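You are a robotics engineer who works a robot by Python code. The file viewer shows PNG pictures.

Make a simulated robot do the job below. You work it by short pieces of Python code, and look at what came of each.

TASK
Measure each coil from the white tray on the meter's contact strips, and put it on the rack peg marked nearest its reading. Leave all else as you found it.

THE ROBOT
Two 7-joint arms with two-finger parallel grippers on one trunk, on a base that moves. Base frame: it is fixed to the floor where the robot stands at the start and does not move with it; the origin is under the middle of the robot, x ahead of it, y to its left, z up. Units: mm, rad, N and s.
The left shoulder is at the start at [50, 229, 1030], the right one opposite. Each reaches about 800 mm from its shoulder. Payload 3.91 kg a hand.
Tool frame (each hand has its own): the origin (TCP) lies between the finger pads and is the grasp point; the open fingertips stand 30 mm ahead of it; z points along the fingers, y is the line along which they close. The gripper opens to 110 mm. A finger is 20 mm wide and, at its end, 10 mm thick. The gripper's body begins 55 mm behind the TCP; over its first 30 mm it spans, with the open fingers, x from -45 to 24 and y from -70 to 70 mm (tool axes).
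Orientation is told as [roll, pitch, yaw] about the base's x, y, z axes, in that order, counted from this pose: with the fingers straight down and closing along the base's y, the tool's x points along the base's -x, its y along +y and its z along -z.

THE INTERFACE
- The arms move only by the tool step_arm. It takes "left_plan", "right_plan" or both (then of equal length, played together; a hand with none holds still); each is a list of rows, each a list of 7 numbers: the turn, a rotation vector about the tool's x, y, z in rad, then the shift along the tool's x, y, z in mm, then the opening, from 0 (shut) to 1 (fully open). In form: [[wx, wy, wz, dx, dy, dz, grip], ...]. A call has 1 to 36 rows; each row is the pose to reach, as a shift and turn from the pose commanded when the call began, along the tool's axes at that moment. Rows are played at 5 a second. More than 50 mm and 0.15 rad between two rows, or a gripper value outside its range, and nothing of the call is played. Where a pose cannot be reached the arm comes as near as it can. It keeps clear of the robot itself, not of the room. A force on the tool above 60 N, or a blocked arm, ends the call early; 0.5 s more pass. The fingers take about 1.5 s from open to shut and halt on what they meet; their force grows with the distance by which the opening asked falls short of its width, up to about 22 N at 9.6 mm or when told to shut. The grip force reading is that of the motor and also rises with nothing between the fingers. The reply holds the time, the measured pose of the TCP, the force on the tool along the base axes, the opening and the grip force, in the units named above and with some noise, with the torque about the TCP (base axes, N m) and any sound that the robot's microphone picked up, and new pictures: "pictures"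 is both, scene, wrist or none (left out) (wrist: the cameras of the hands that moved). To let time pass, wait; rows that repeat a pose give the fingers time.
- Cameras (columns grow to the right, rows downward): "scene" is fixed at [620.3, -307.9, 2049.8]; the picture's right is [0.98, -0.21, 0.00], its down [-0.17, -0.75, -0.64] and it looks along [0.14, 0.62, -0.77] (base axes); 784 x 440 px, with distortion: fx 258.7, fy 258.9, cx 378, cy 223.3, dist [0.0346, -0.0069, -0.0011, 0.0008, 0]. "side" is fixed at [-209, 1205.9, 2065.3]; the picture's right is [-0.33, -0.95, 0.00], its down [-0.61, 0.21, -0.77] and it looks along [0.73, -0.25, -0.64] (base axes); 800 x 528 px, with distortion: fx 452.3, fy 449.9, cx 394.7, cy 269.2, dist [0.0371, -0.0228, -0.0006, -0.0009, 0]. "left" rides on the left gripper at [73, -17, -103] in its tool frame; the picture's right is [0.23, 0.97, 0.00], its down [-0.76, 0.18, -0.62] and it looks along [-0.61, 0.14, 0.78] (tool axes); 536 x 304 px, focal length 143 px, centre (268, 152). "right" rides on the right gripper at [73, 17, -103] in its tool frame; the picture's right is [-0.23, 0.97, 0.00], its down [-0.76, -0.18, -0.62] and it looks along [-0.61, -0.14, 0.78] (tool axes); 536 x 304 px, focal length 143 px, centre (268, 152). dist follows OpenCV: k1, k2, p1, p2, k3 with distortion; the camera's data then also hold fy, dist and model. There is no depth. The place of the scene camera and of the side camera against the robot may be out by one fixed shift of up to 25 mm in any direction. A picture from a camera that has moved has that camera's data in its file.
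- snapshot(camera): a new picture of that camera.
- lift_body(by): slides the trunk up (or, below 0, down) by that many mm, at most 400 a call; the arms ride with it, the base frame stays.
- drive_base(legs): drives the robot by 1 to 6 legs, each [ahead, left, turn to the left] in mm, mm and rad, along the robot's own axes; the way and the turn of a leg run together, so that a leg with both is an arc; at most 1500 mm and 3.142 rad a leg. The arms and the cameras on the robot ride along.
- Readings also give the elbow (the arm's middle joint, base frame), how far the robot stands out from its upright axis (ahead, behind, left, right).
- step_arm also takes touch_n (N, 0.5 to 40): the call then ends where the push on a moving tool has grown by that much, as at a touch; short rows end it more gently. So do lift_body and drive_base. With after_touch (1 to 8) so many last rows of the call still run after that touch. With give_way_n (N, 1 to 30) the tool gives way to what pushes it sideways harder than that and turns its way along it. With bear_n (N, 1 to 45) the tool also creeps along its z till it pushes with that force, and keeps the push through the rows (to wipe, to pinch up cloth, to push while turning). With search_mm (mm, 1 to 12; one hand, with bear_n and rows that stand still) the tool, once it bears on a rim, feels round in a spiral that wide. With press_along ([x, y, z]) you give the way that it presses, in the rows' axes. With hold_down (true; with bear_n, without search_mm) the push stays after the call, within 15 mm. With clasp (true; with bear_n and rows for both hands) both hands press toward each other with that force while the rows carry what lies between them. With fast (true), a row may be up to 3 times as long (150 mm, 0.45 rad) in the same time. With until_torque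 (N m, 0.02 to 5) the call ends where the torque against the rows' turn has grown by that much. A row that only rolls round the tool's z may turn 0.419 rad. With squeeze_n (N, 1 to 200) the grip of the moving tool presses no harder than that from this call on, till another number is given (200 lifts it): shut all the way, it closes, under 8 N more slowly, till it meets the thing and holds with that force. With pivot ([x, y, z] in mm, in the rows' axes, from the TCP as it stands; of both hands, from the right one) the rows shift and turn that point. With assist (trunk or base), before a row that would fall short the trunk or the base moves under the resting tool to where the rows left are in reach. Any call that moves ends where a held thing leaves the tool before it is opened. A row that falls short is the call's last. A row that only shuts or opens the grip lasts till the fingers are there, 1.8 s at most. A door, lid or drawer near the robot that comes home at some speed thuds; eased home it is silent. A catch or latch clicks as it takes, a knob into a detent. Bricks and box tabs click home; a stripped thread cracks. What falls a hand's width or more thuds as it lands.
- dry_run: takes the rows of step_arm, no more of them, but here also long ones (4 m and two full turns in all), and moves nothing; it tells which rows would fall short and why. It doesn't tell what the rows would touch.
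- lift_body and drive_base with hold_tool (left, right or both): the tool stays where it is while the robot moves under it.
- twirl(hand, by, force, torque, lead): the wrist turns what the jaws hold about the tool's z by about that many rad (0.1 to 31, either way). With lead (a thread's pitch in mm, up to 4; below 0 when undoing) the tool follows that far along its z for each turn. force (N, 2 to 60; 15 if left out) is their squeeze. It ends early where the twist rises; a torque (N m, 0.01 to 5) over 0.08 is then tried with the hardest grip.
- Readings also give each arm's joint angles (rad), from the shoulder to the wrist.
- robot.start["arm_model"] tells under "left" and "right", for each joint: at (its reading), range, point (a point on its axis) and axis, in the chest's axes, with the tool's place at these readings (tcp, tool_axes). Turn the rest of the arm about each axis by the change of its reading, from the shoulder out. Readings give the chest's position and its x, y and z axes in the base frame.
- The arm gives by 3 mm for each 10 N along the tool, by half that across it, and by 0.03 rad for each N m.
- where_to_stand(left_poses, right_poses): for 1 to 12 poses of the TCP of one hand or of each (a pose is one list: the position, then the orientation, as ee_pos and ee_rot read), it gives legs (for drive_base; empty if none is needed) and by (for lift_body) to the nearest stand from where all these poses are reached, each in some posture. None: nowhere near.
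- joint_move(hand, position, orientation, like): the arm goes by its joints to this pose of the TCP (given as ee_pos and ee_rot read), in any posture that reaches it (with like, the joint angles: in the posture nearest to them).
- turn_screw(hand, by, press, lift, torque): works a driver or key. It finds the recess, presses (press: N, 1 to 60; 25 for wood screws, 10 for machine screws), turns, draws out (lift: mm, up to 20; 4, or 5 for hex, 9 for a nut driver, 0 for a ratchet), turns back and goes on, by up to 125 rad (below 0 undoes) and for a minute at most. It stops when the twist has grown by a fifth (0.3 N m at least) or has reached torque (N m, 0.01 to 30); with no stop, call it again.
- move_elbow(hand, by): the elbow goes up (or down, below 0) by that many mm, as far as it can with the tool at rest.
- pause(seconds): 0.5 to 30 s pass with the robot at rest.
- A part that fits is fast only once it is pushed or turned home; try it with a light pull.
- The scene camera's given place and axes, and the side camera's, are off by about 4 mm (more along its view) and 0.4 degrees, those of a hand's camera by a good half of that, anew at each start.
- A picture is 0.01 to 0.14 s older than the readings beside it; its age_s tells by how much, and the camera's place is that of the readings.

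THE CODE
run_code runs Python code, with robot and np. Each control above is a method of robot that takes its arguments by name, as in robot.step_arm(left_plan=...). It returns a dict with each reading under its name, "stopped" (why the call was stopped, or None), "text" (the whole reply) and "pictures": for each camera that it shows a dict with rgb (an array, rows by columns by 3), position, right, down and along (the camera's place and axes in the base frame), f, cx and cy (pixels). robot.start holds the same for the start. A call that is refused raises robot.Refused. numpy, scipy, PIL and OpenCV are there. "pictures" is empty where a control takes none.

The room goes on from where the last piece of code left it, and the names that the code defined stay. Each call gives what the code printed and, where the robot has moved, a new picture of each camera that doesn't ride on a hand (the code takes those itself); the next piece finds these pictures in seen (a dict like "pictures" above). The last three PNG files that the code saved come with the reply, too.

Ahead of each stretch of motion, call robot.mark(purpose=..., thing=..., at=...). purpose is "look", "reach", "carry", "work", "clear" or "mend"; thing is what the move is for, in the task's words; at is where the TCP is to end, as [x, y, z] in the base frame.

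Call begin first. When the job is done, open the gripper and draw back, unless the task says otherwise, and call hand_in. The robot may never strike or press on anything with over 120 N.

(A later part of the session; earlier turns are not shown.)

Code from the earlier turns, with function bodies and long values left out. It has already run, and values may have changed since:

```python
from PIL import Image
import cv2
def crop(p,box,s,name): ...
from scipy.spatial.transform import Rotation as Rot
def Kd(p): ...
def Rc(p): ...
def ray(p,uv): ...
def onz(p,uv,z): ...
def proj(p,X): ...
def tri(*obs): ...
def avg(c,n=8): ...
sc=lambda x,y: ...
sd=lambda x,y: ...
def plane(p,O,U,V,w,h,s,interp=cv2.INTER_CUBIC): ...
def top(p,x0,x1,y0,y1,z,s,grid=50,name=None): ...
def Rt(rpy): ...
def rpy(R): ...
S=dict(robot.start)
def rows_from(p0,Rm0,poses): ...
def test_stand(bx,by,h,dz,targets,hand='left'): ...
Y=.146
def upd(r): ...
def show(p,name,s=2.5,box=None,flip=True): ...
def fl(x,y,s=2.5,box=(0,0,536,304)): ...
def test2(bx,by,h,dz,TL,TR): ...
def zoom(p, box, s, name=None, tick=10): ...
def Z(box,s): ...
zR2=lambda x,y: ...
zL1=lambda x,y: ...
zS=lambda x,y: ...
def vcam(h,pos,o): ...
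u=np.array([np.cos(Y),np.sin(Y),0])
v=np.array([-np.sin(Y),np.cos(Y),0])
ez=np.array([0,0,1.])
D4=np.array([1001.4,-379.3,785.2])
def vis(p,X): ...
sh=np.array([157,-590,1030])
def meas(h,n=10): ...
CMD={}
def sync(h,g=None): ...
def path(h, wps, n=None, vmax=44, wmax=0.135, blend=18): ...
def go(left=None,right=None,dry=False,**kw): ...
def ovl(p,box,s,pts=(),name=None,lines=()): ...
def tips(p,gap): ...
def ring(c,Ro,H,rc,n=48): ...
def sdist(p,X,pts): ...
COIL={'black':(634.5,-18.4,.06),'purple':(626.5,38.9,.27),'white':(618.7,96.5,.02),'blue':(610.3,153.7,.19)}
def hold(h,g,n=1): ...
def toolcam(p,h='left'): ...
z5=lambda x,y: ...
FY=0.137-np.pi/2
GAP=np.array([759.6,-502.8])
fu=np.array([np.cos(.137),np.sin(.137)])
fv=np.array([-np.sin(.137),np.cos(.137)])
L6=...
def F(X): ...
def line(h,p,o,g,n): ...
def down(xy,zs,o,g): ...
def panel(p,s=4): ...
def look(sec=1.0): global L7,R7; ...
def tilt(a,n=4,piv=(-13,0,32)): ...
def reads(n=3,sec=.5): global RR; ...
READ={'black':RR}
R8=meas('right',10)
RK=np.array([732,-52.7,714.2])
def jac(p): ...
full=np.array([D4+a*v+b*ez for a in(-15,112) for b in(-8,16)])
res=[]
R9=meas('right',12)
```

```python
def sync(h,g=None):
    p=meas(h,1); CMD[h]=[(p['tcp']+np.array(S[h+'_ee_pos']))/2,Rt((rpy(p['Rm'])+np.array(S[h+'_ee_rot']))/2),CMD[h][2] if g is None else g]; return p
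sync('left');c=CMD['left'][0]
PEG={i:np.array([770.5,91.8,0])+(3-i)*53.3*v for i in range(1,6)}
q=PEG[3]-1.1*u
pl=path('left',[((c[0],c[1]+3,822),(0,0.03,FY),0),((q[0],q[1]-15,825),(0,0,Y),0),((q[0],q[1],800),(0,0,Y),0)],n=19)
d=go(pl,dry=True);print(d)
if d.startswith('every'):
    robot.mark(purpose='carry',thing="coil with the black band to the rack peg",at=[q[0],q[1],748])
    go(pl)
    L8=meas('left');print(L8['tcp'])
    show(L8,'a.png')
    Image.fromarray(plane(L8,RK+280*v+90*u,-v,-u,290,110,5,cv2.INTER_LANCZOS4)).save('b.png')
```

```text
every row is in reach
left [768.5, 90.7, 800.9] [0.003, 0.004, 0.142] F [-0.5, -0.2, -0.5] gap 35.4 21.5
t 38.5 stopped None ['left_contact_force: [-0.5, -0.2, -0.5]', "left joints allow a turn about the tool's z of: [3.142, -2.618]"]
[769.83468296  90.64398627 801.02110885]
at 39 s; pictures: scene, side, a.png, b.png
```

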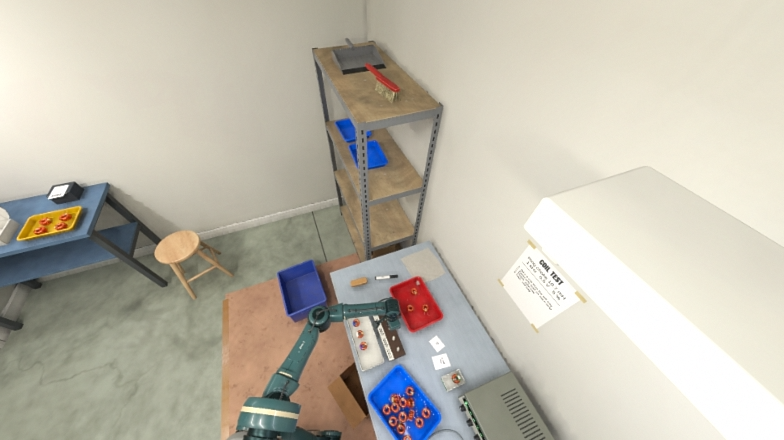

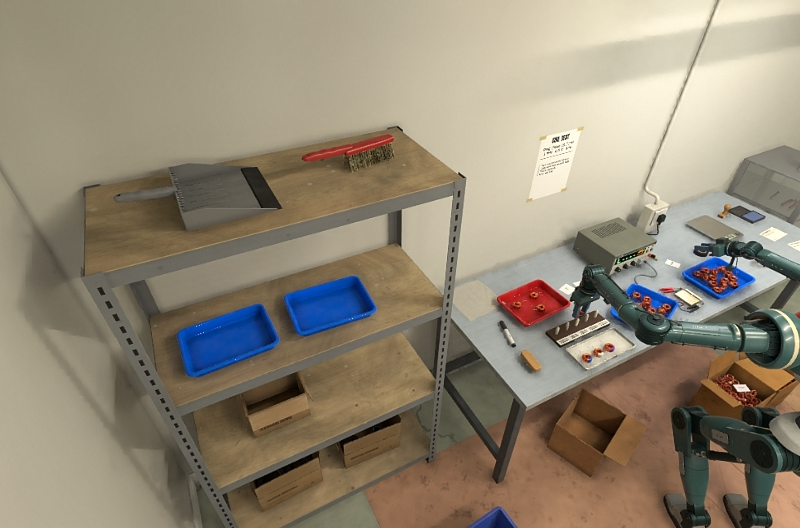

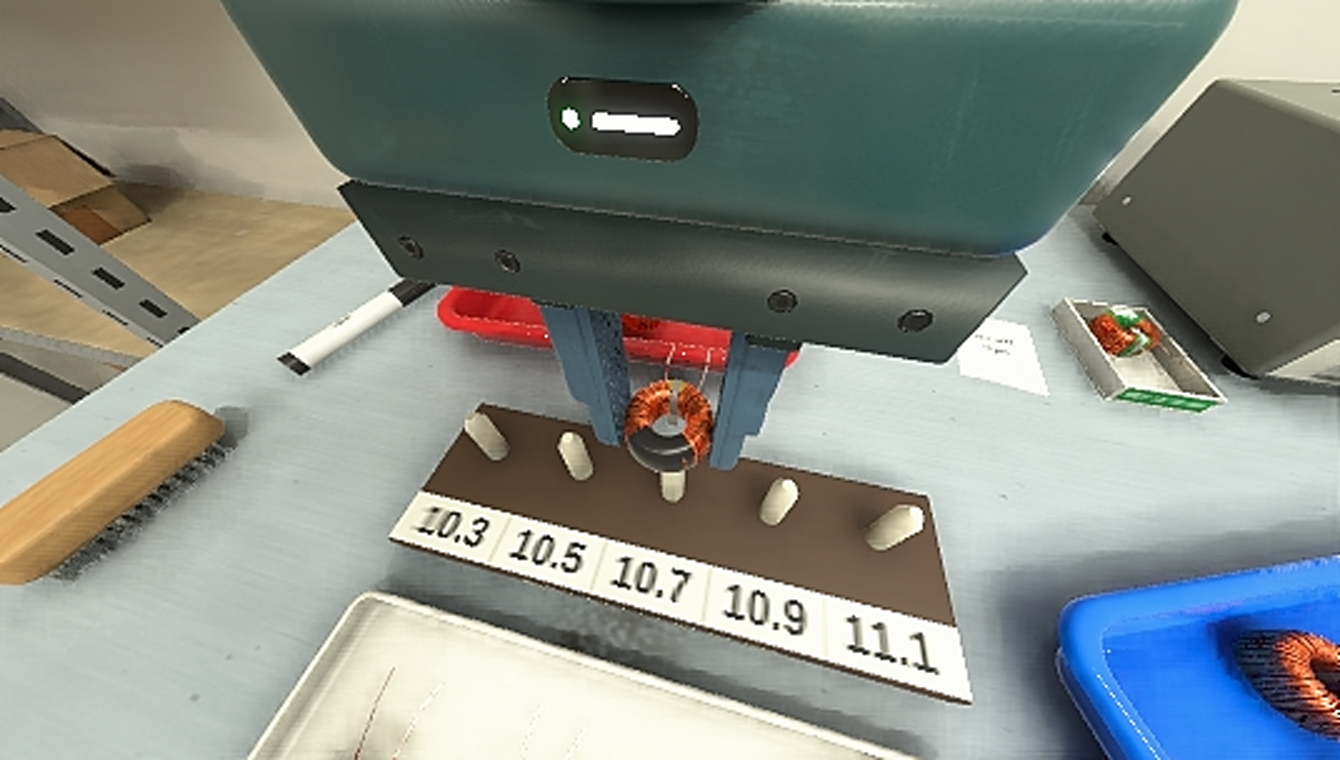

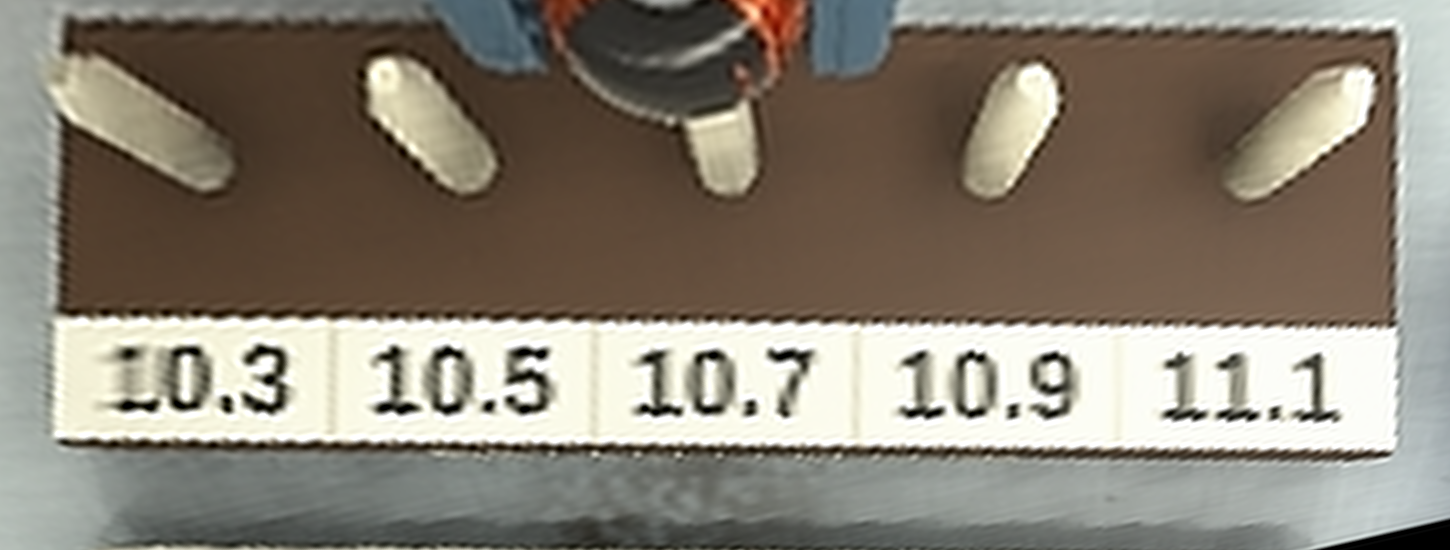

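```python
O8=RK+280*v+90*u
for i,(a,b) in enumerate([(206,165),(468,167),(728,168),(992,170),(1254,172)]):
    print(i+1,(O8-a/5*v-b/5*u).round(1),PEG[i+1].round(1))
for i,(a,b) in[(2,(383,72)),(4,(1040,78)),(5,(1360,80))]:
    uv=proj(L8,O8-a/5*v-b/5*u)[0];print(i,onz(L8,uv,751).round(1),onz(L8,uv,754).round(1))
def cmodel(c,a):
    Rr=Rot.from_rotvec([0,a,0]).as_matrix();th=np.linspace(0,2*np.pi,40)
    return [np.array(c)+np.stack([r*np.cos(th),r*np.sin(th),0*th+z],1)@Rr.T for r,z in[(18,-5),(18,5),(8.5,-6),(8.5,6)]]
Image.fromarray(np.hstack([zoom(L6,(240,130,300,195),12),zoom(L8,(240,130,300,195),12)])).save('a.png')
```

```text
1 [753.7 191.9 714.2] [755.  197.3   0. ]
2 [760.9 140.  714.2] [762.7 144.5   0. ]
3 [768.2  88.5 714.2] [770.5  91.8   0. ]
4 [775.5  36.2 714.2] [778.3  39.1   0. ]
5 [782.8 -15.7 714.2] [786.  -13.7   0. ]
2 [762.4 140.9 751. ] [761.1 139.4 754. ]
4 [776.8  35.9 751. ] [775.3  36.4 754. ]
5 [784.  -15.2 751. ] [782.4 -13.7 754. ]
at 39 s; pictures: a.png
```

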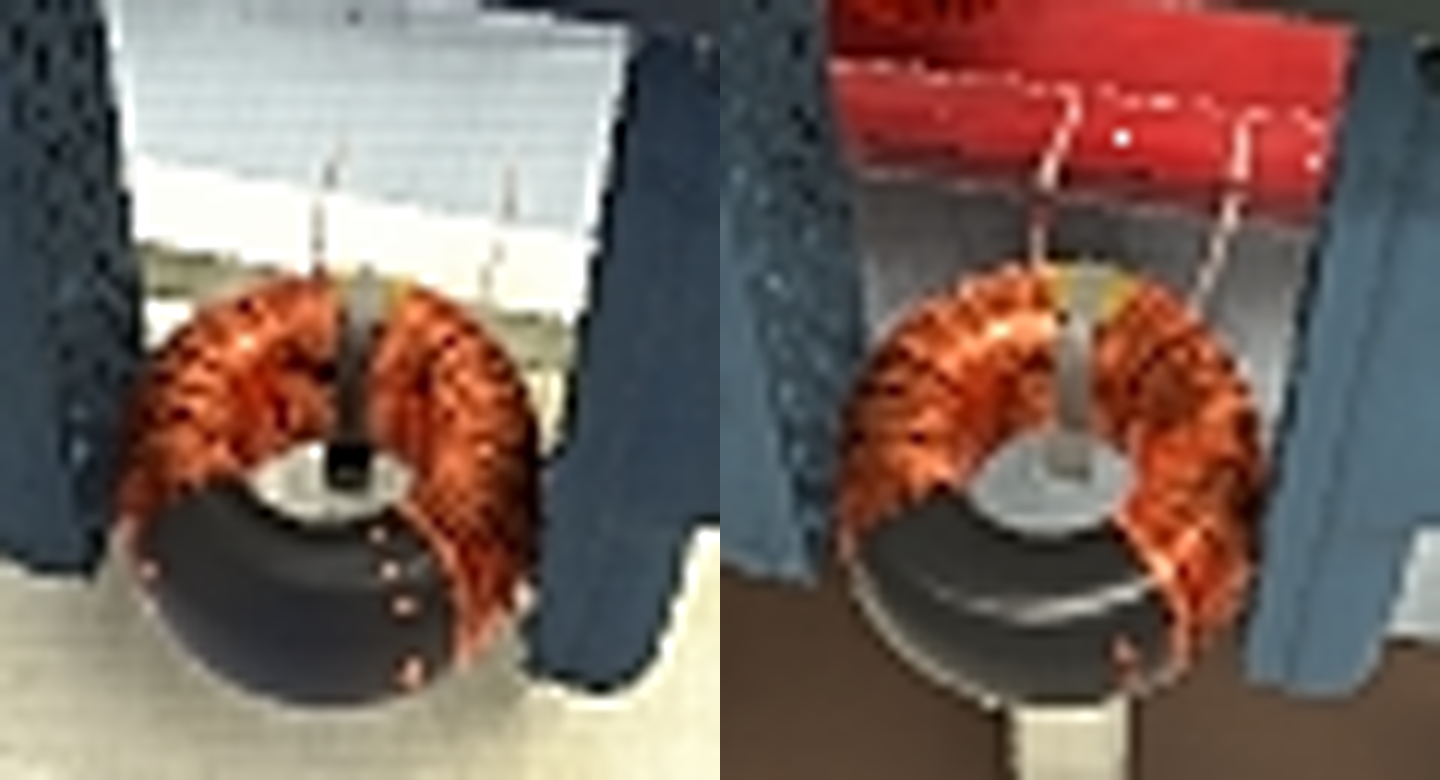

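```python
PEG={i:np.array([769.0,89.4,0])+(3-i)*52.7*np.array([-np.sin(.14),np.cos(.14),0]) for i in range(1,6)}
def over(i,z,pit,inh=(-1,0,23)):
    o=(0,pit,Y);d=Rt(o)@np.array(inh,float);return (PEG[i][0]-d[0],PEG[i][1]-d[1],z),o
q,o=over(2,789,.09)
robot.mark(purpose='carry',thing="coil with the black band to the rack peg marked 10.5",at=[q[0],q[1],747])
go(path('left',[((q[0]+1,q[1]-8,798),o,0),(q,o,0)],n=5,blend=5))
L9=meas('left',4);print(L9['tcp'])
def pegl(i,top=752):
    th=np.linspace(0,2*np.pi,30);return [np.stack([PEG[i][0]+5.7*np.cos(th),PEG[i][1]+5.7*np.sin(th),0*th+713.5],1),np.array([[*PEG[i][:2],713.5],[*PEG[i][:2],top]])]
cc=L9['tcp']+L9['Rm']@[-1,0,23]
ovl(L9,(190,130,350,230),9,[cc,[cc[0],cc[1],713.5]],'a.png',pegl(1)+pegl(2)+pegl(3));
```

```text
left [763.2, 140.4, 789.9] [0.006, 0.086, 0.141] F [0.0, 0.1, -0.5] gap 35.4 22.2
t 39.9 stopped None ['left_contact_force: [0.0, 0.1, -0.5]', "left joints allow a turn about the tool's z of: [2.967, -2.967]"]
[763.37255425 142.08015297 790.38614997]
at 40 s; pictures: scene, side, a.png
```

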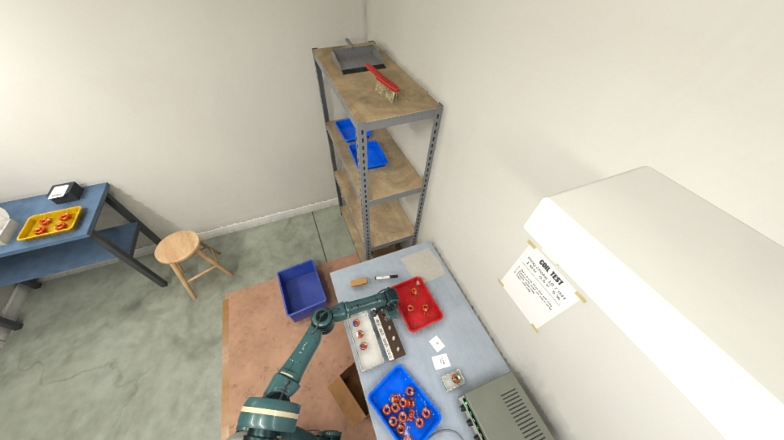

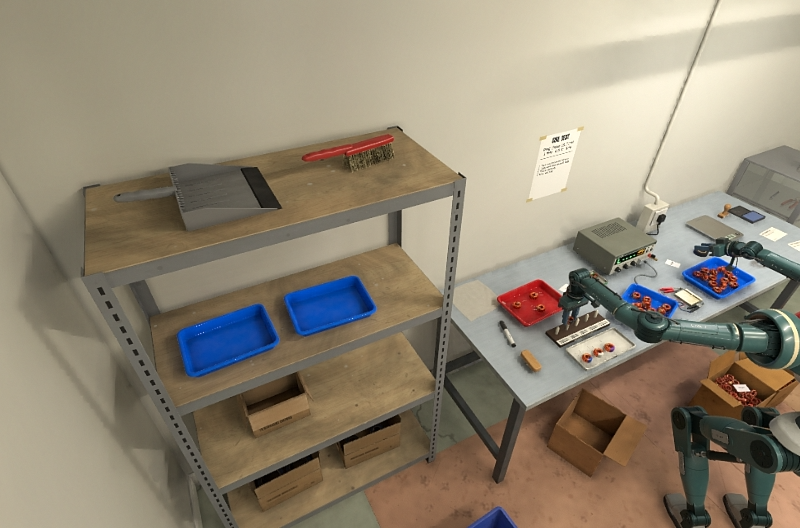

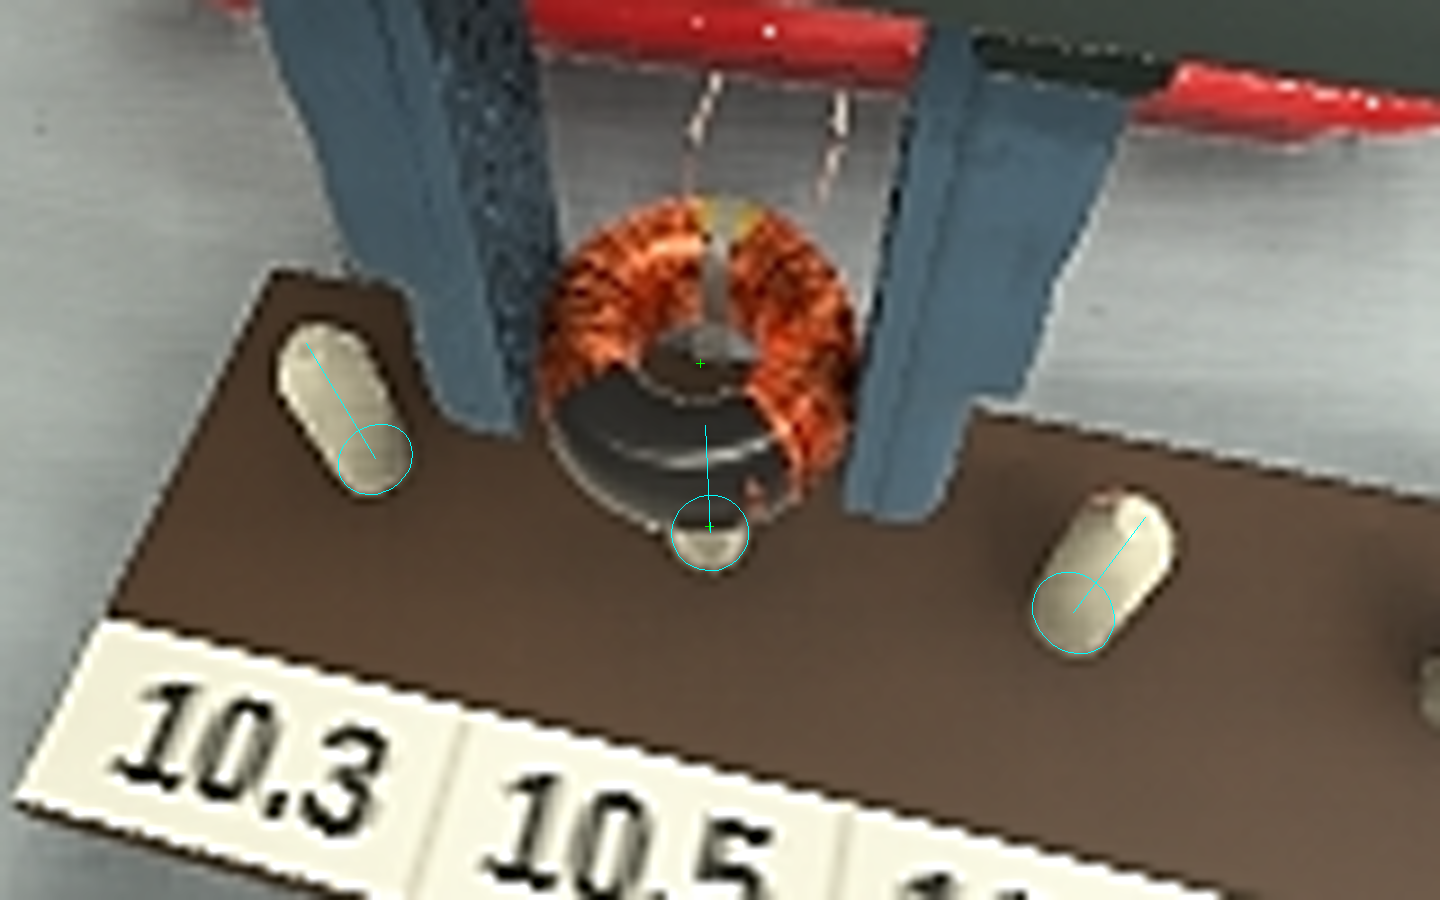

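```python
r=go(down(q,[784,779,774,769,764,759,754,750,748,746.5,745],o,0),touch_n=3)
L9=meas('left',4);print(L9['tcp'])
zoom(L9,(190,110,350,230),7,'a.png');
```

```text
left [762.3, 141.1, 748.0] [0.007, 0.084, 0.143] F [-0.6, 0.4, 0.0] gap 35.4 21.9
t 42.9 stopped stopped in row 11 (left hand): the force on the tool changed by as much as was asked; the commanded pose now lies on the row's line, as far along as the tool got ['left_contact_force: [-0.6, 0.4, 0.0]', "left joints allow a turn about the tool's z of: [2.967, -2.967]", "stopped in row 11 (left hand): the force on the tool changed by as much as was asked; the commanded pose now lies on the row's line, as far along as the tool got"]
[763.33896085 140.26242892 747.78723446]
at 43 s; pictures: scene, side, a.png
```

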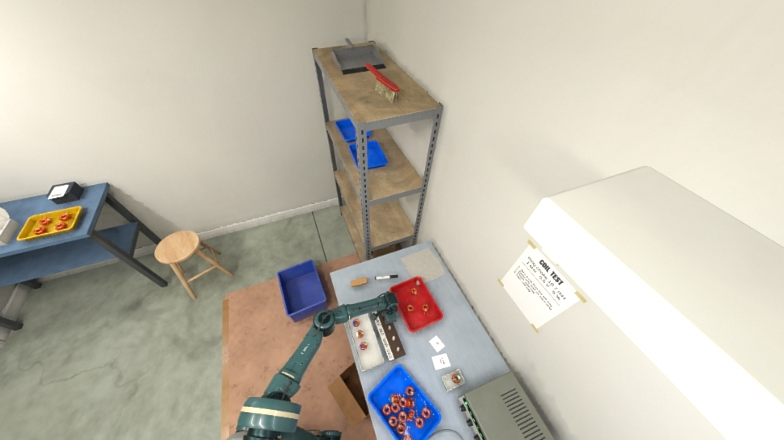

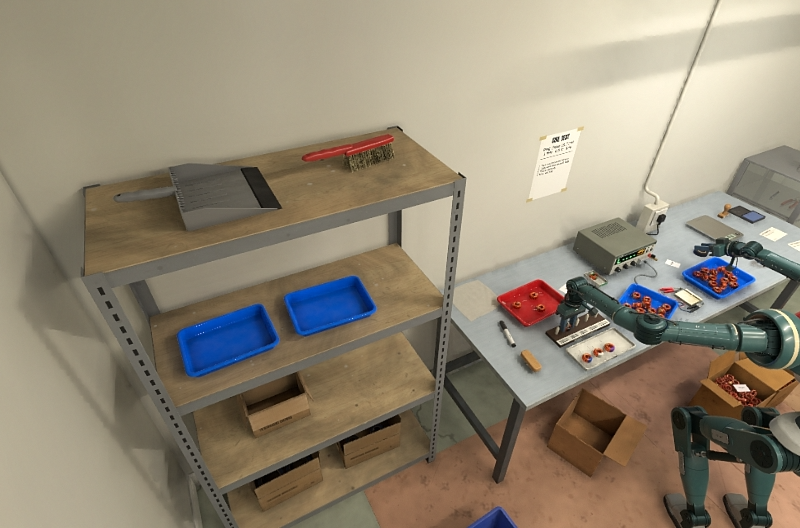

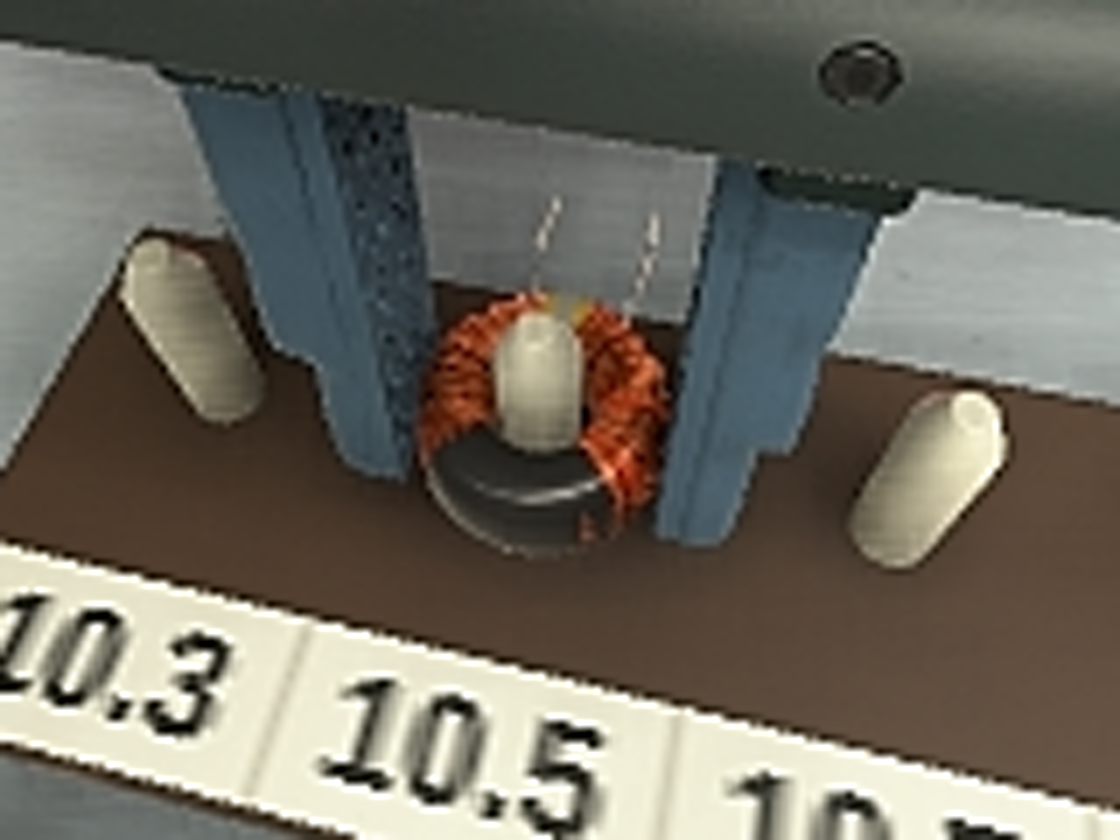

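```python
def release_to(name,g=.44):
    sync('left');c=CMD['left'][0];o=rpy(CMD['left'][1])
    robot.mark(purpose='clear',thing='coil on the rack peg',at=[c[0],c[1],800])
    go(hold('left',g))
    x,y,w=COIL[name]
    robot.mark(purpose='reach',thing=f'coil with the {name} band on the white tray',at=[x,y,736])
    go(path('left',[((c[0],c[1],812),o,g),((x+5,y,805),(0,0,w),.44),((x,y,762),(0,0,w),.44)],n=11,blend=12))
    p=meas('left',4);print(p['tcp'])
    th=np.linspace(0,2*np.pi,40)
    ovl(p,(190,110,350,230),8,(),'a.png',[np.stack([x+18*np.cos(th),y+18*np.sin(th),0*th+z],1) for z in(708,718)])
    return p
L10=release_to('purple')
```

```text
left [762.6, 141.1, 748.0] [0.007, 0.087, 0.143] F [1.4, -0.4, 0.6] gap 48.5 0.0
t 43.6 stopped None ['left_contact_force: [1.4, -0.4, 0.6]', 'left_mean force: [0.31, 0.22, 0.1]', "left joints allow a turn about the tool's z of: [2.967, -2.967]"]
left [626.2, 37.9, 765.3] [0.002, 0.007, 0.272] F [-0.4, 0.2, 0.0] gap 48.5 0.0
t 46.3 stopped None ['left_contact_force: [-0.4, 0.2, 0.0]', "left joints allow a turn about the tool's z of: [3.665, -2.269]"]
[626.97123685  37.76403905 765.48715532]
at 46 s; pictures: scene, side, a.png
```

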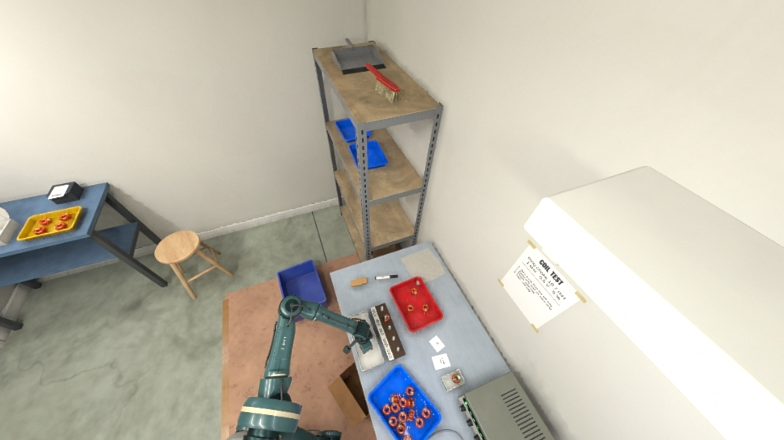

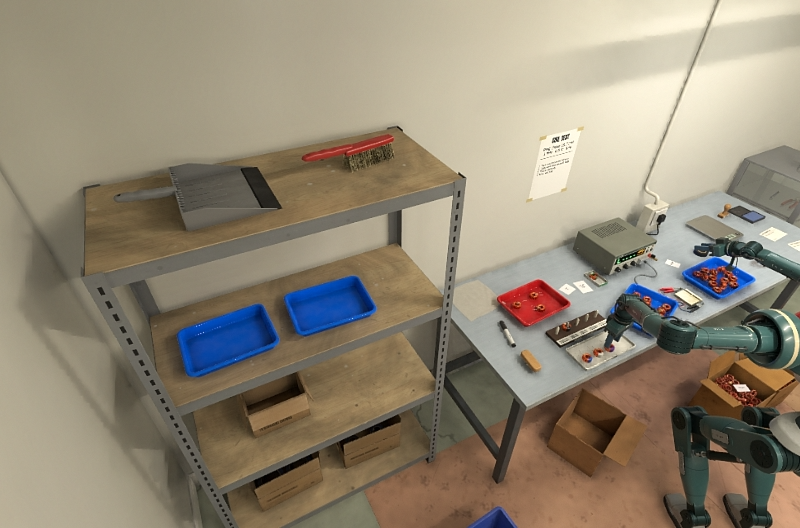

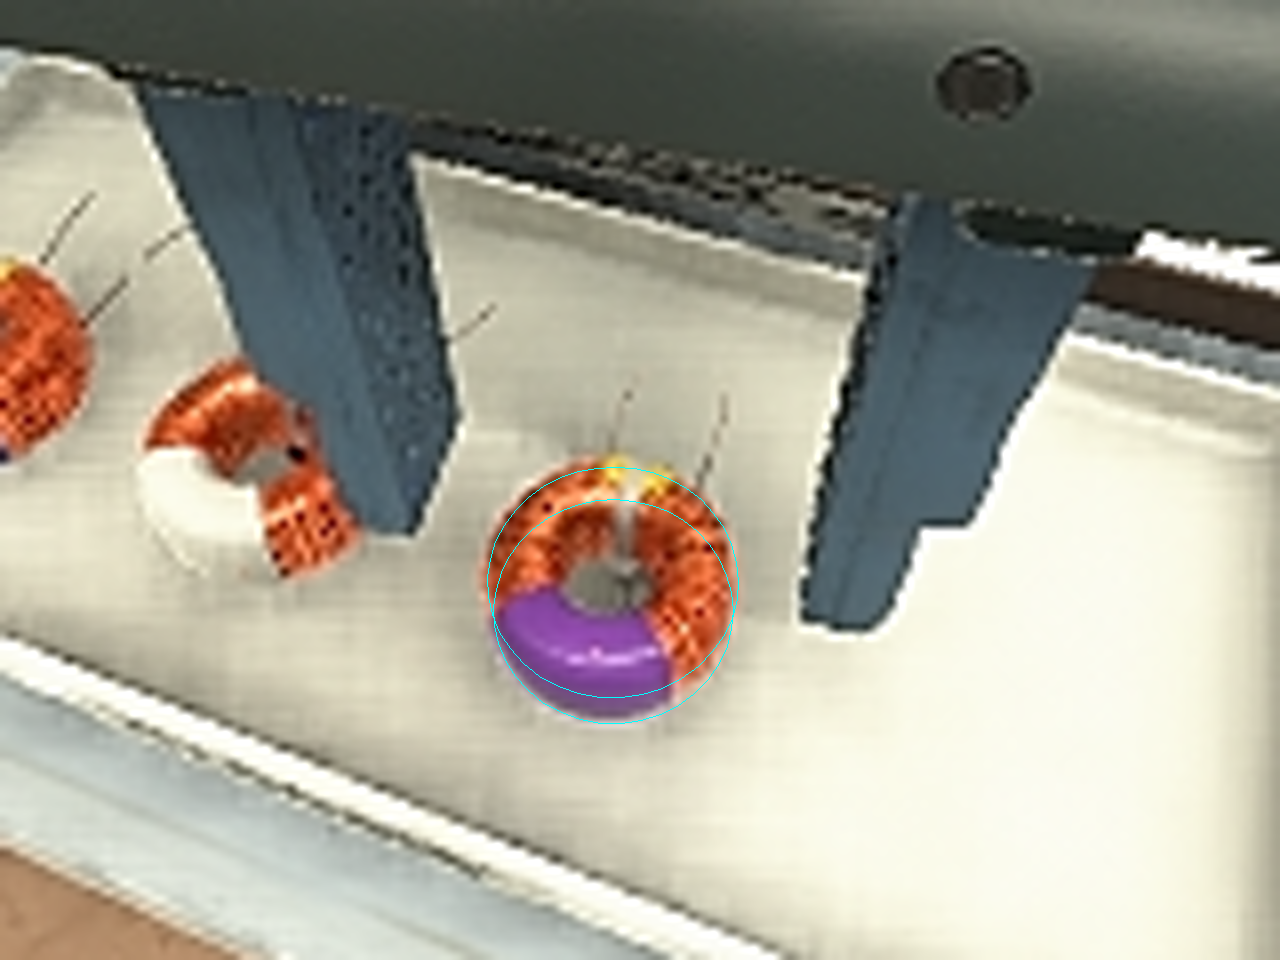

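```python
def grip(name,dx=0,dy=0):
    sync('left');x,y,w=COIL[name]
    r=go(path('left',[((x+dx,y+dy,736.3),(0,0,w),.44)],n=4),touch_n=5)
    if not r['stopped']: go(hold('left',0.0))
    p=meas('left',6);print(p['tcp'])
    T=toolcam(p)
    ovl(T,(235,125,305,200),12,[(-1,0,23),(-45,0,32),(-45,10,32),(-45,-10,32),(-50,0,32),(-50,10,32),(-50,-10,32)],'a.png')
    return p
L11=grip('purple',0,.3)
```

```text
left [626.0, 38.4, 734.9] [-0.003, 0.001, 0.271] F [-1.0, 0.0, 0.5] gap 48.5 0.0
t 48.0 stopped None ['left_contact_force: [-1.0, 0.0, 0.5]', "left joints allow a turn about the tool's z of: [3.665, -2.269]"]
left [626.0, 38.5, 734.9] [-0.001, 0.001, 0.271] F [0.1, -0.5, 0.4] gap 35.6 21.3
t 48.9 stopped None ['left_contact_force: [0.1, -0.5, 0.4]', 'left_mean force: [0.09, 0.07, 0.1]', "left joints allow a turn about the tool's z of: [3.665, -2.269]"]
[628.7330349   39.67406263 735.67579141]
at 49 s; pictures: scene, side, a.png
```

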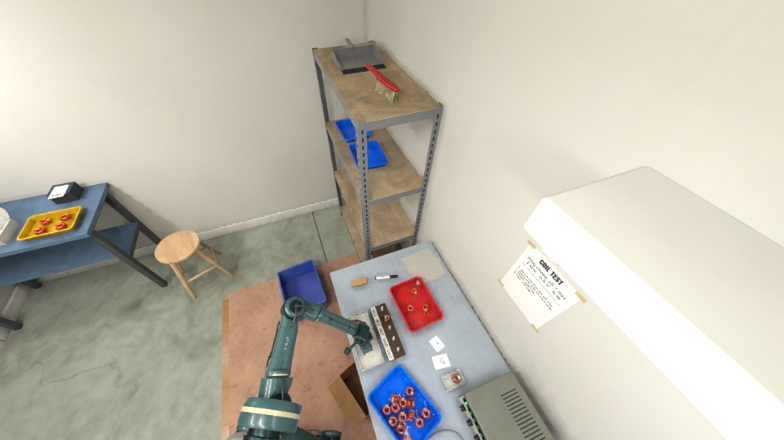

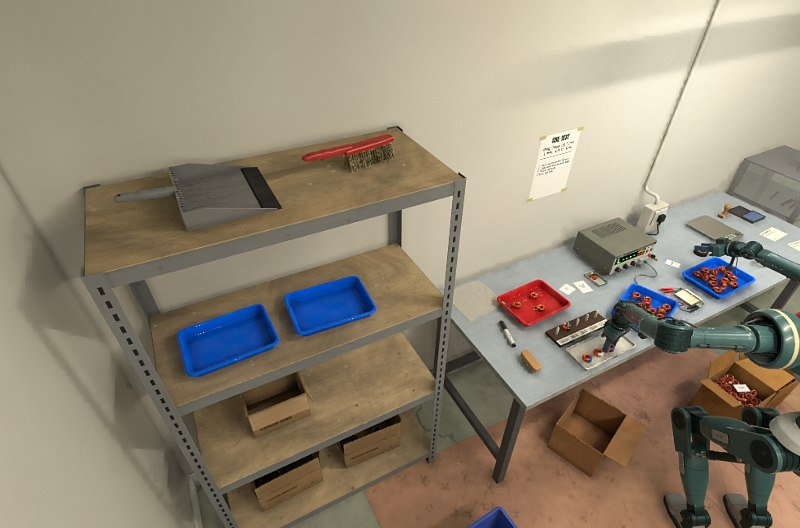

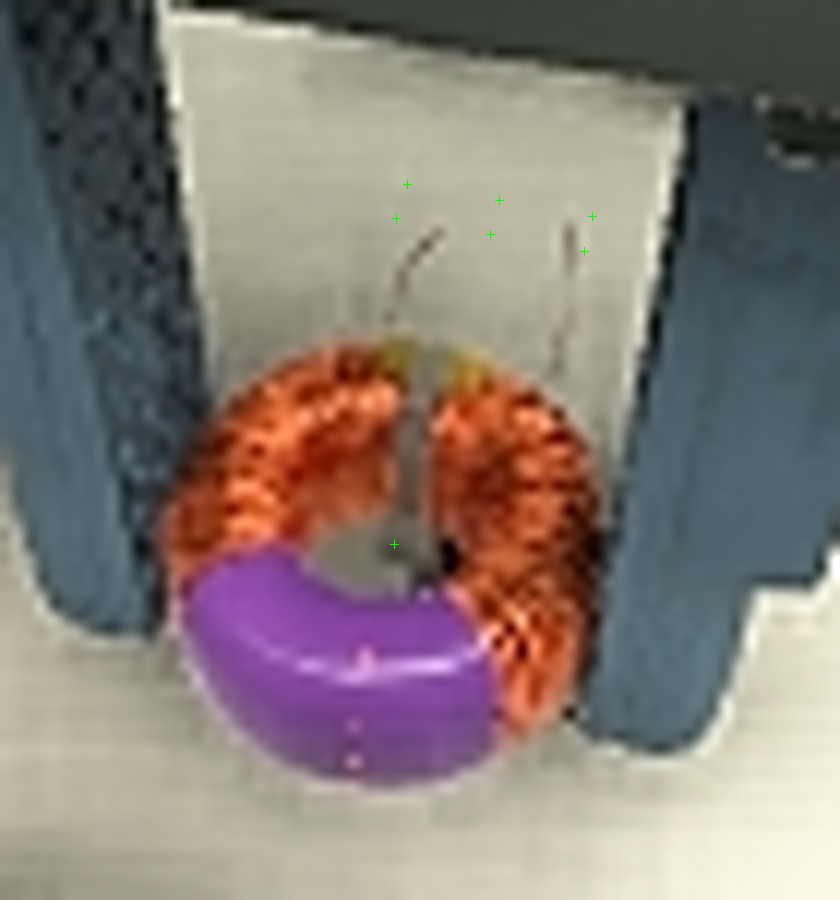

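```python
def to_strips(name,uu,vv,pit=.08,n=19):
    c=CMD['left'][0];o=rpy(CMD['left'][1]);t=GAP+vv*fv+uu*fu
    pl=path('left',[((c[0],c[1],815),o,0),((t[0],t[1]+10,822),(0,pit,FY),0),((t[0],t[1],755),(0,pit,FY),0)],n=n)
    d=go(pl,dry=True);print(d)
    if not d.startswith('every'): return
    robot.mark(purpose='carry',thing=f"coil with the {name} band to the meter's contact strips",at=[t[0],t[1],747])
    go(pl)
    p=meas('left',4);print(F(p['tcp']),F(S['left_ee_pos']))
    zoom(p,(235,120,305,190),12,'a.png');return p
L12=to_strips('purple',-1,41.7,n=20)
```

```text
every row is in reach
left [754.8, -460.0, 755.0] [-0.001, 0.078, -1.429] F [0.1, -1.0, -1.4] gap 35.6 21.5
t 53.4 stopped None ['left_contact_force: [0.1, -1.0, -1.4]', "left joints allow a turn about the tool's z of: [2.618, -3.491]"]
[  0.9  43.  755.3] [  1.1  43.1 755. ]
at 53 s; pictures: scene, side, a.png
```

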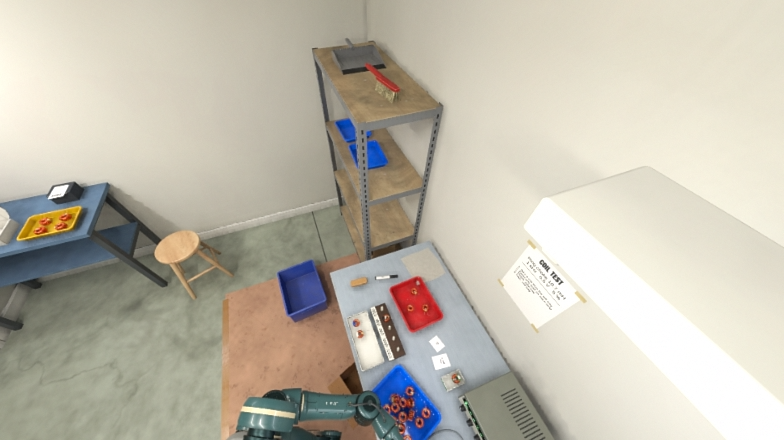

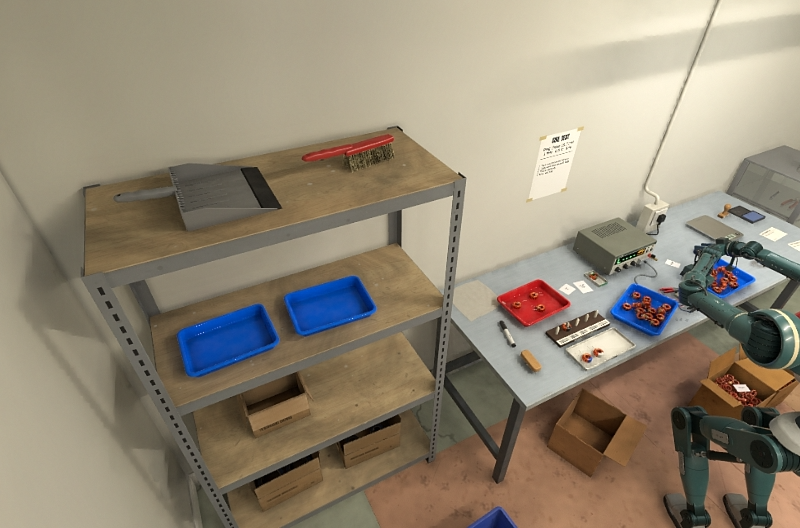

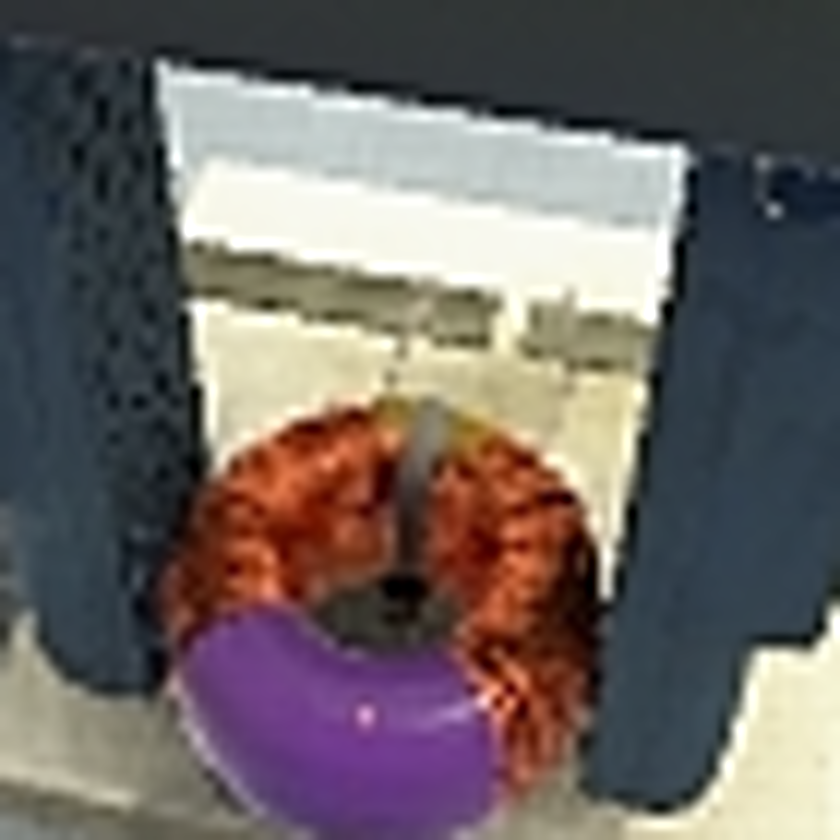

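```python
def press(name,du,dv,dz=-5,f=2.5):
    c=CMD['left'][0];o=rpy(CMD['left'][1]);t=c[:2]+du*fu+dv*fv
    robot.mark(purpose='work',thing=f"coil with the {name} band on the meter's contact strips",at=[t[0],t[1],747])
    go(line('left',(t[0],t[1],c[2]+dz),o,0,2))
    go(hold('left',0,6),bear_n=f,hold_down=True)
    check(name)
def check(name):
    ims=[]
    for i in range(2):
        r=upd(robot.pause(seconds=1.0));p=meas('right',5);ims.append(panel(p,5)[30:270])
    print(r['left_mean force'],r['left_torque'],F(r['left_ee_pos']))
    READ[name]=p
    Image.fromarray(np.vstack(ims)).save('b.png');zoom(meas('left',4),(235,120,305,190),10,'a.png');zoom(p,(0,205,170,280),7,'c.png')
press('purple',-1.3,-2.5)
```

```text
left [754.6, -462.2, 751.0] [-0.001, 0.077, -1.429] F [-0.6, -0.8, -0.7] gap 35.6 21.9
t 54.1 stopped None ['left_contact_force: [-0.6, -0.8, -0.7]', "left joints allow a turn about the tool's z of: [2.618, -3.491]"]
left [753.5, -463.2, 748.1] [0.001, 0.075, -1.429] F [0.3, 1.3, 1.8] gap 35.6 22.1
t 55.5 stopped None ['left_contact_force: [0.3, 1.3, 1.8]', 'left_mean force: [0.01, 0.36, 1.16]', 'left_still pressing with: 2.5', "left joints allow a turn about the tool's z of: [2.618, -3.491]"]
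[0.32, 0.42, 1.58] [-0.05, -0.02, 0.05] [-6.000e-01  4.020e+01  7.478e+02]
at 58 s; pictures: scene, side, b.png, a.png, c.png
```

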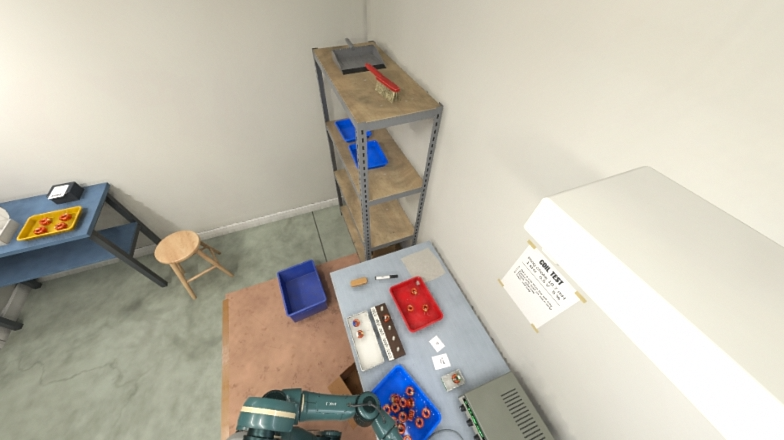

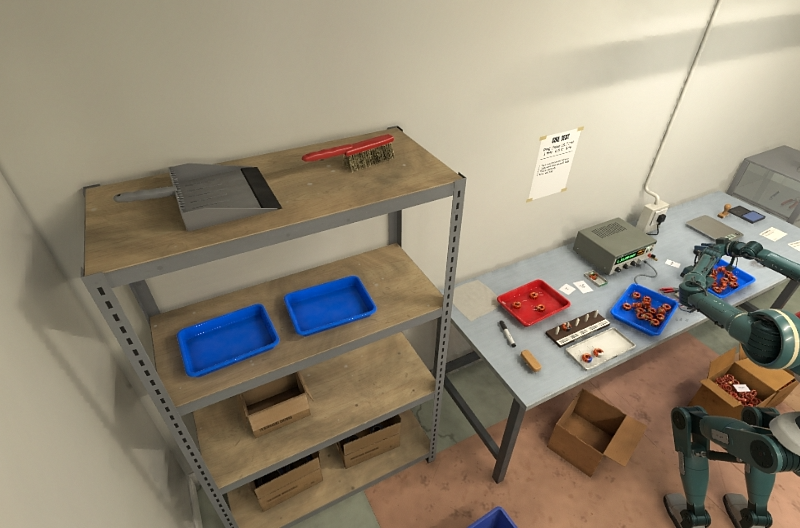

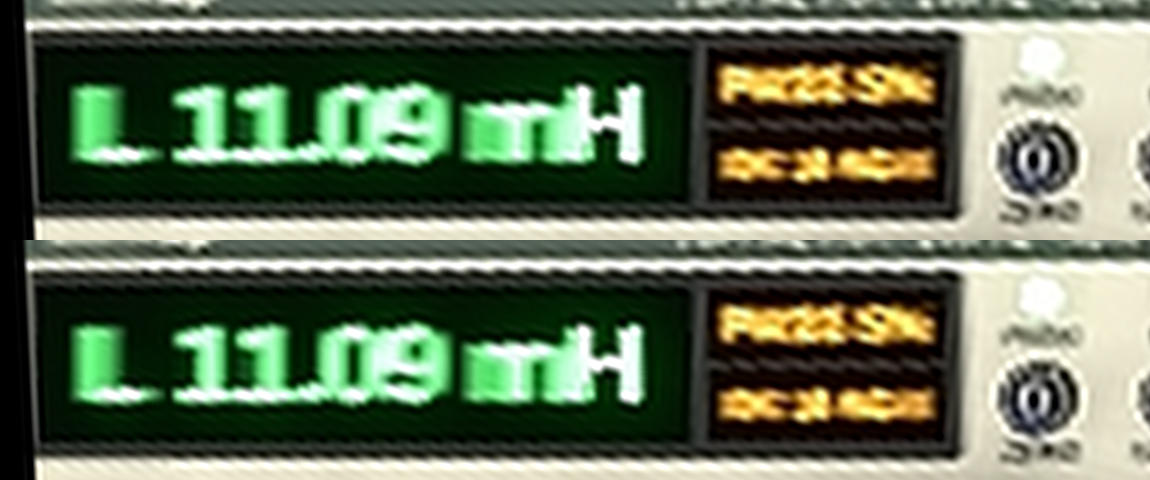

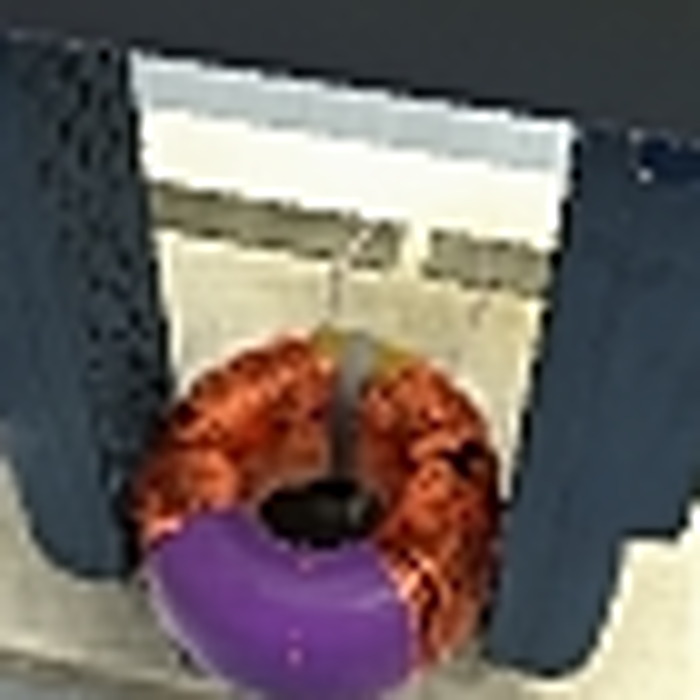

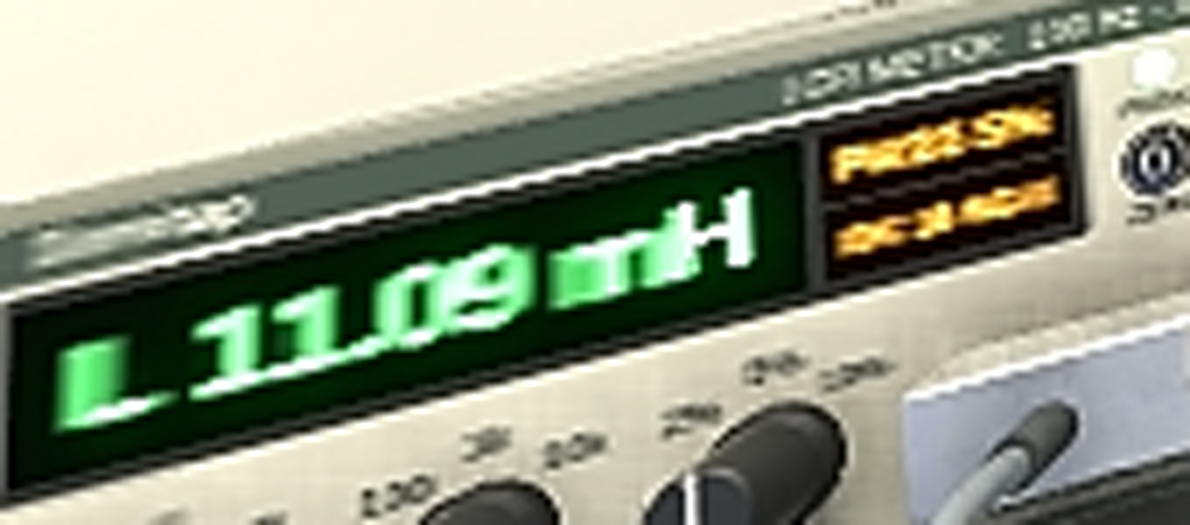

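```python
LAB={1:'10.3',2:'10.5',3:'10.7',4:'10.9',5:'11.1'}
def to_peg(name,i,pit,inh,n=19):
    global q,o
    sync('left');c=CMD['left'][0];q,o=over(i,790,pit,inh)
    pl=path('left',[((c[0],c[1]+5,822),(0,pit,FY),0),((q[0],q[1]-10,828),o,0),(q,o,0)],n=n)
    d=go(pl,dry=True);print(d)
    if not d.startswith('every'): return
    robot.mark(purpose='carry',thing=f"coil with the {name} band to the rack peg marked {LAB[i]}",at=[q[0],q[1],747])
    go(pl)
    p=meas('left',4);cc=p['tcp']+p['Rm']@np.array(inh,float);print(p['tcp'],cc,PEG[i])
    ovl(p,(190,130,350,230),9,[cc,[cc[0],cc[1],713.5]],'a.png',sum([pegl(k) for k in range(max(1,i-1),min(5,i+1)+1)],[]))
    return p
L13=to_peg('purple',5,.05,(0.3,.3,22),n=18)
```

```text
every row is in reach
left [784.6, -14.6, 790.6] [0.008, 0.048, 0.142] F [0.7, 0.0, -1.3] gap 35.6 21.6
t 61.5 stopped None ['left_contact_force: [0.7, 0.0, -1.3]', "left joints allow a turn about the tool's z of: [3.491, -2.443]"]
[784.95291272 -14.96324718 791.18298405] [783.57116445 -14.64138258 769.22467867] [783.70784428 -14.968766     0.        ]
at 61 s; pictures: scene, side, a.png
```

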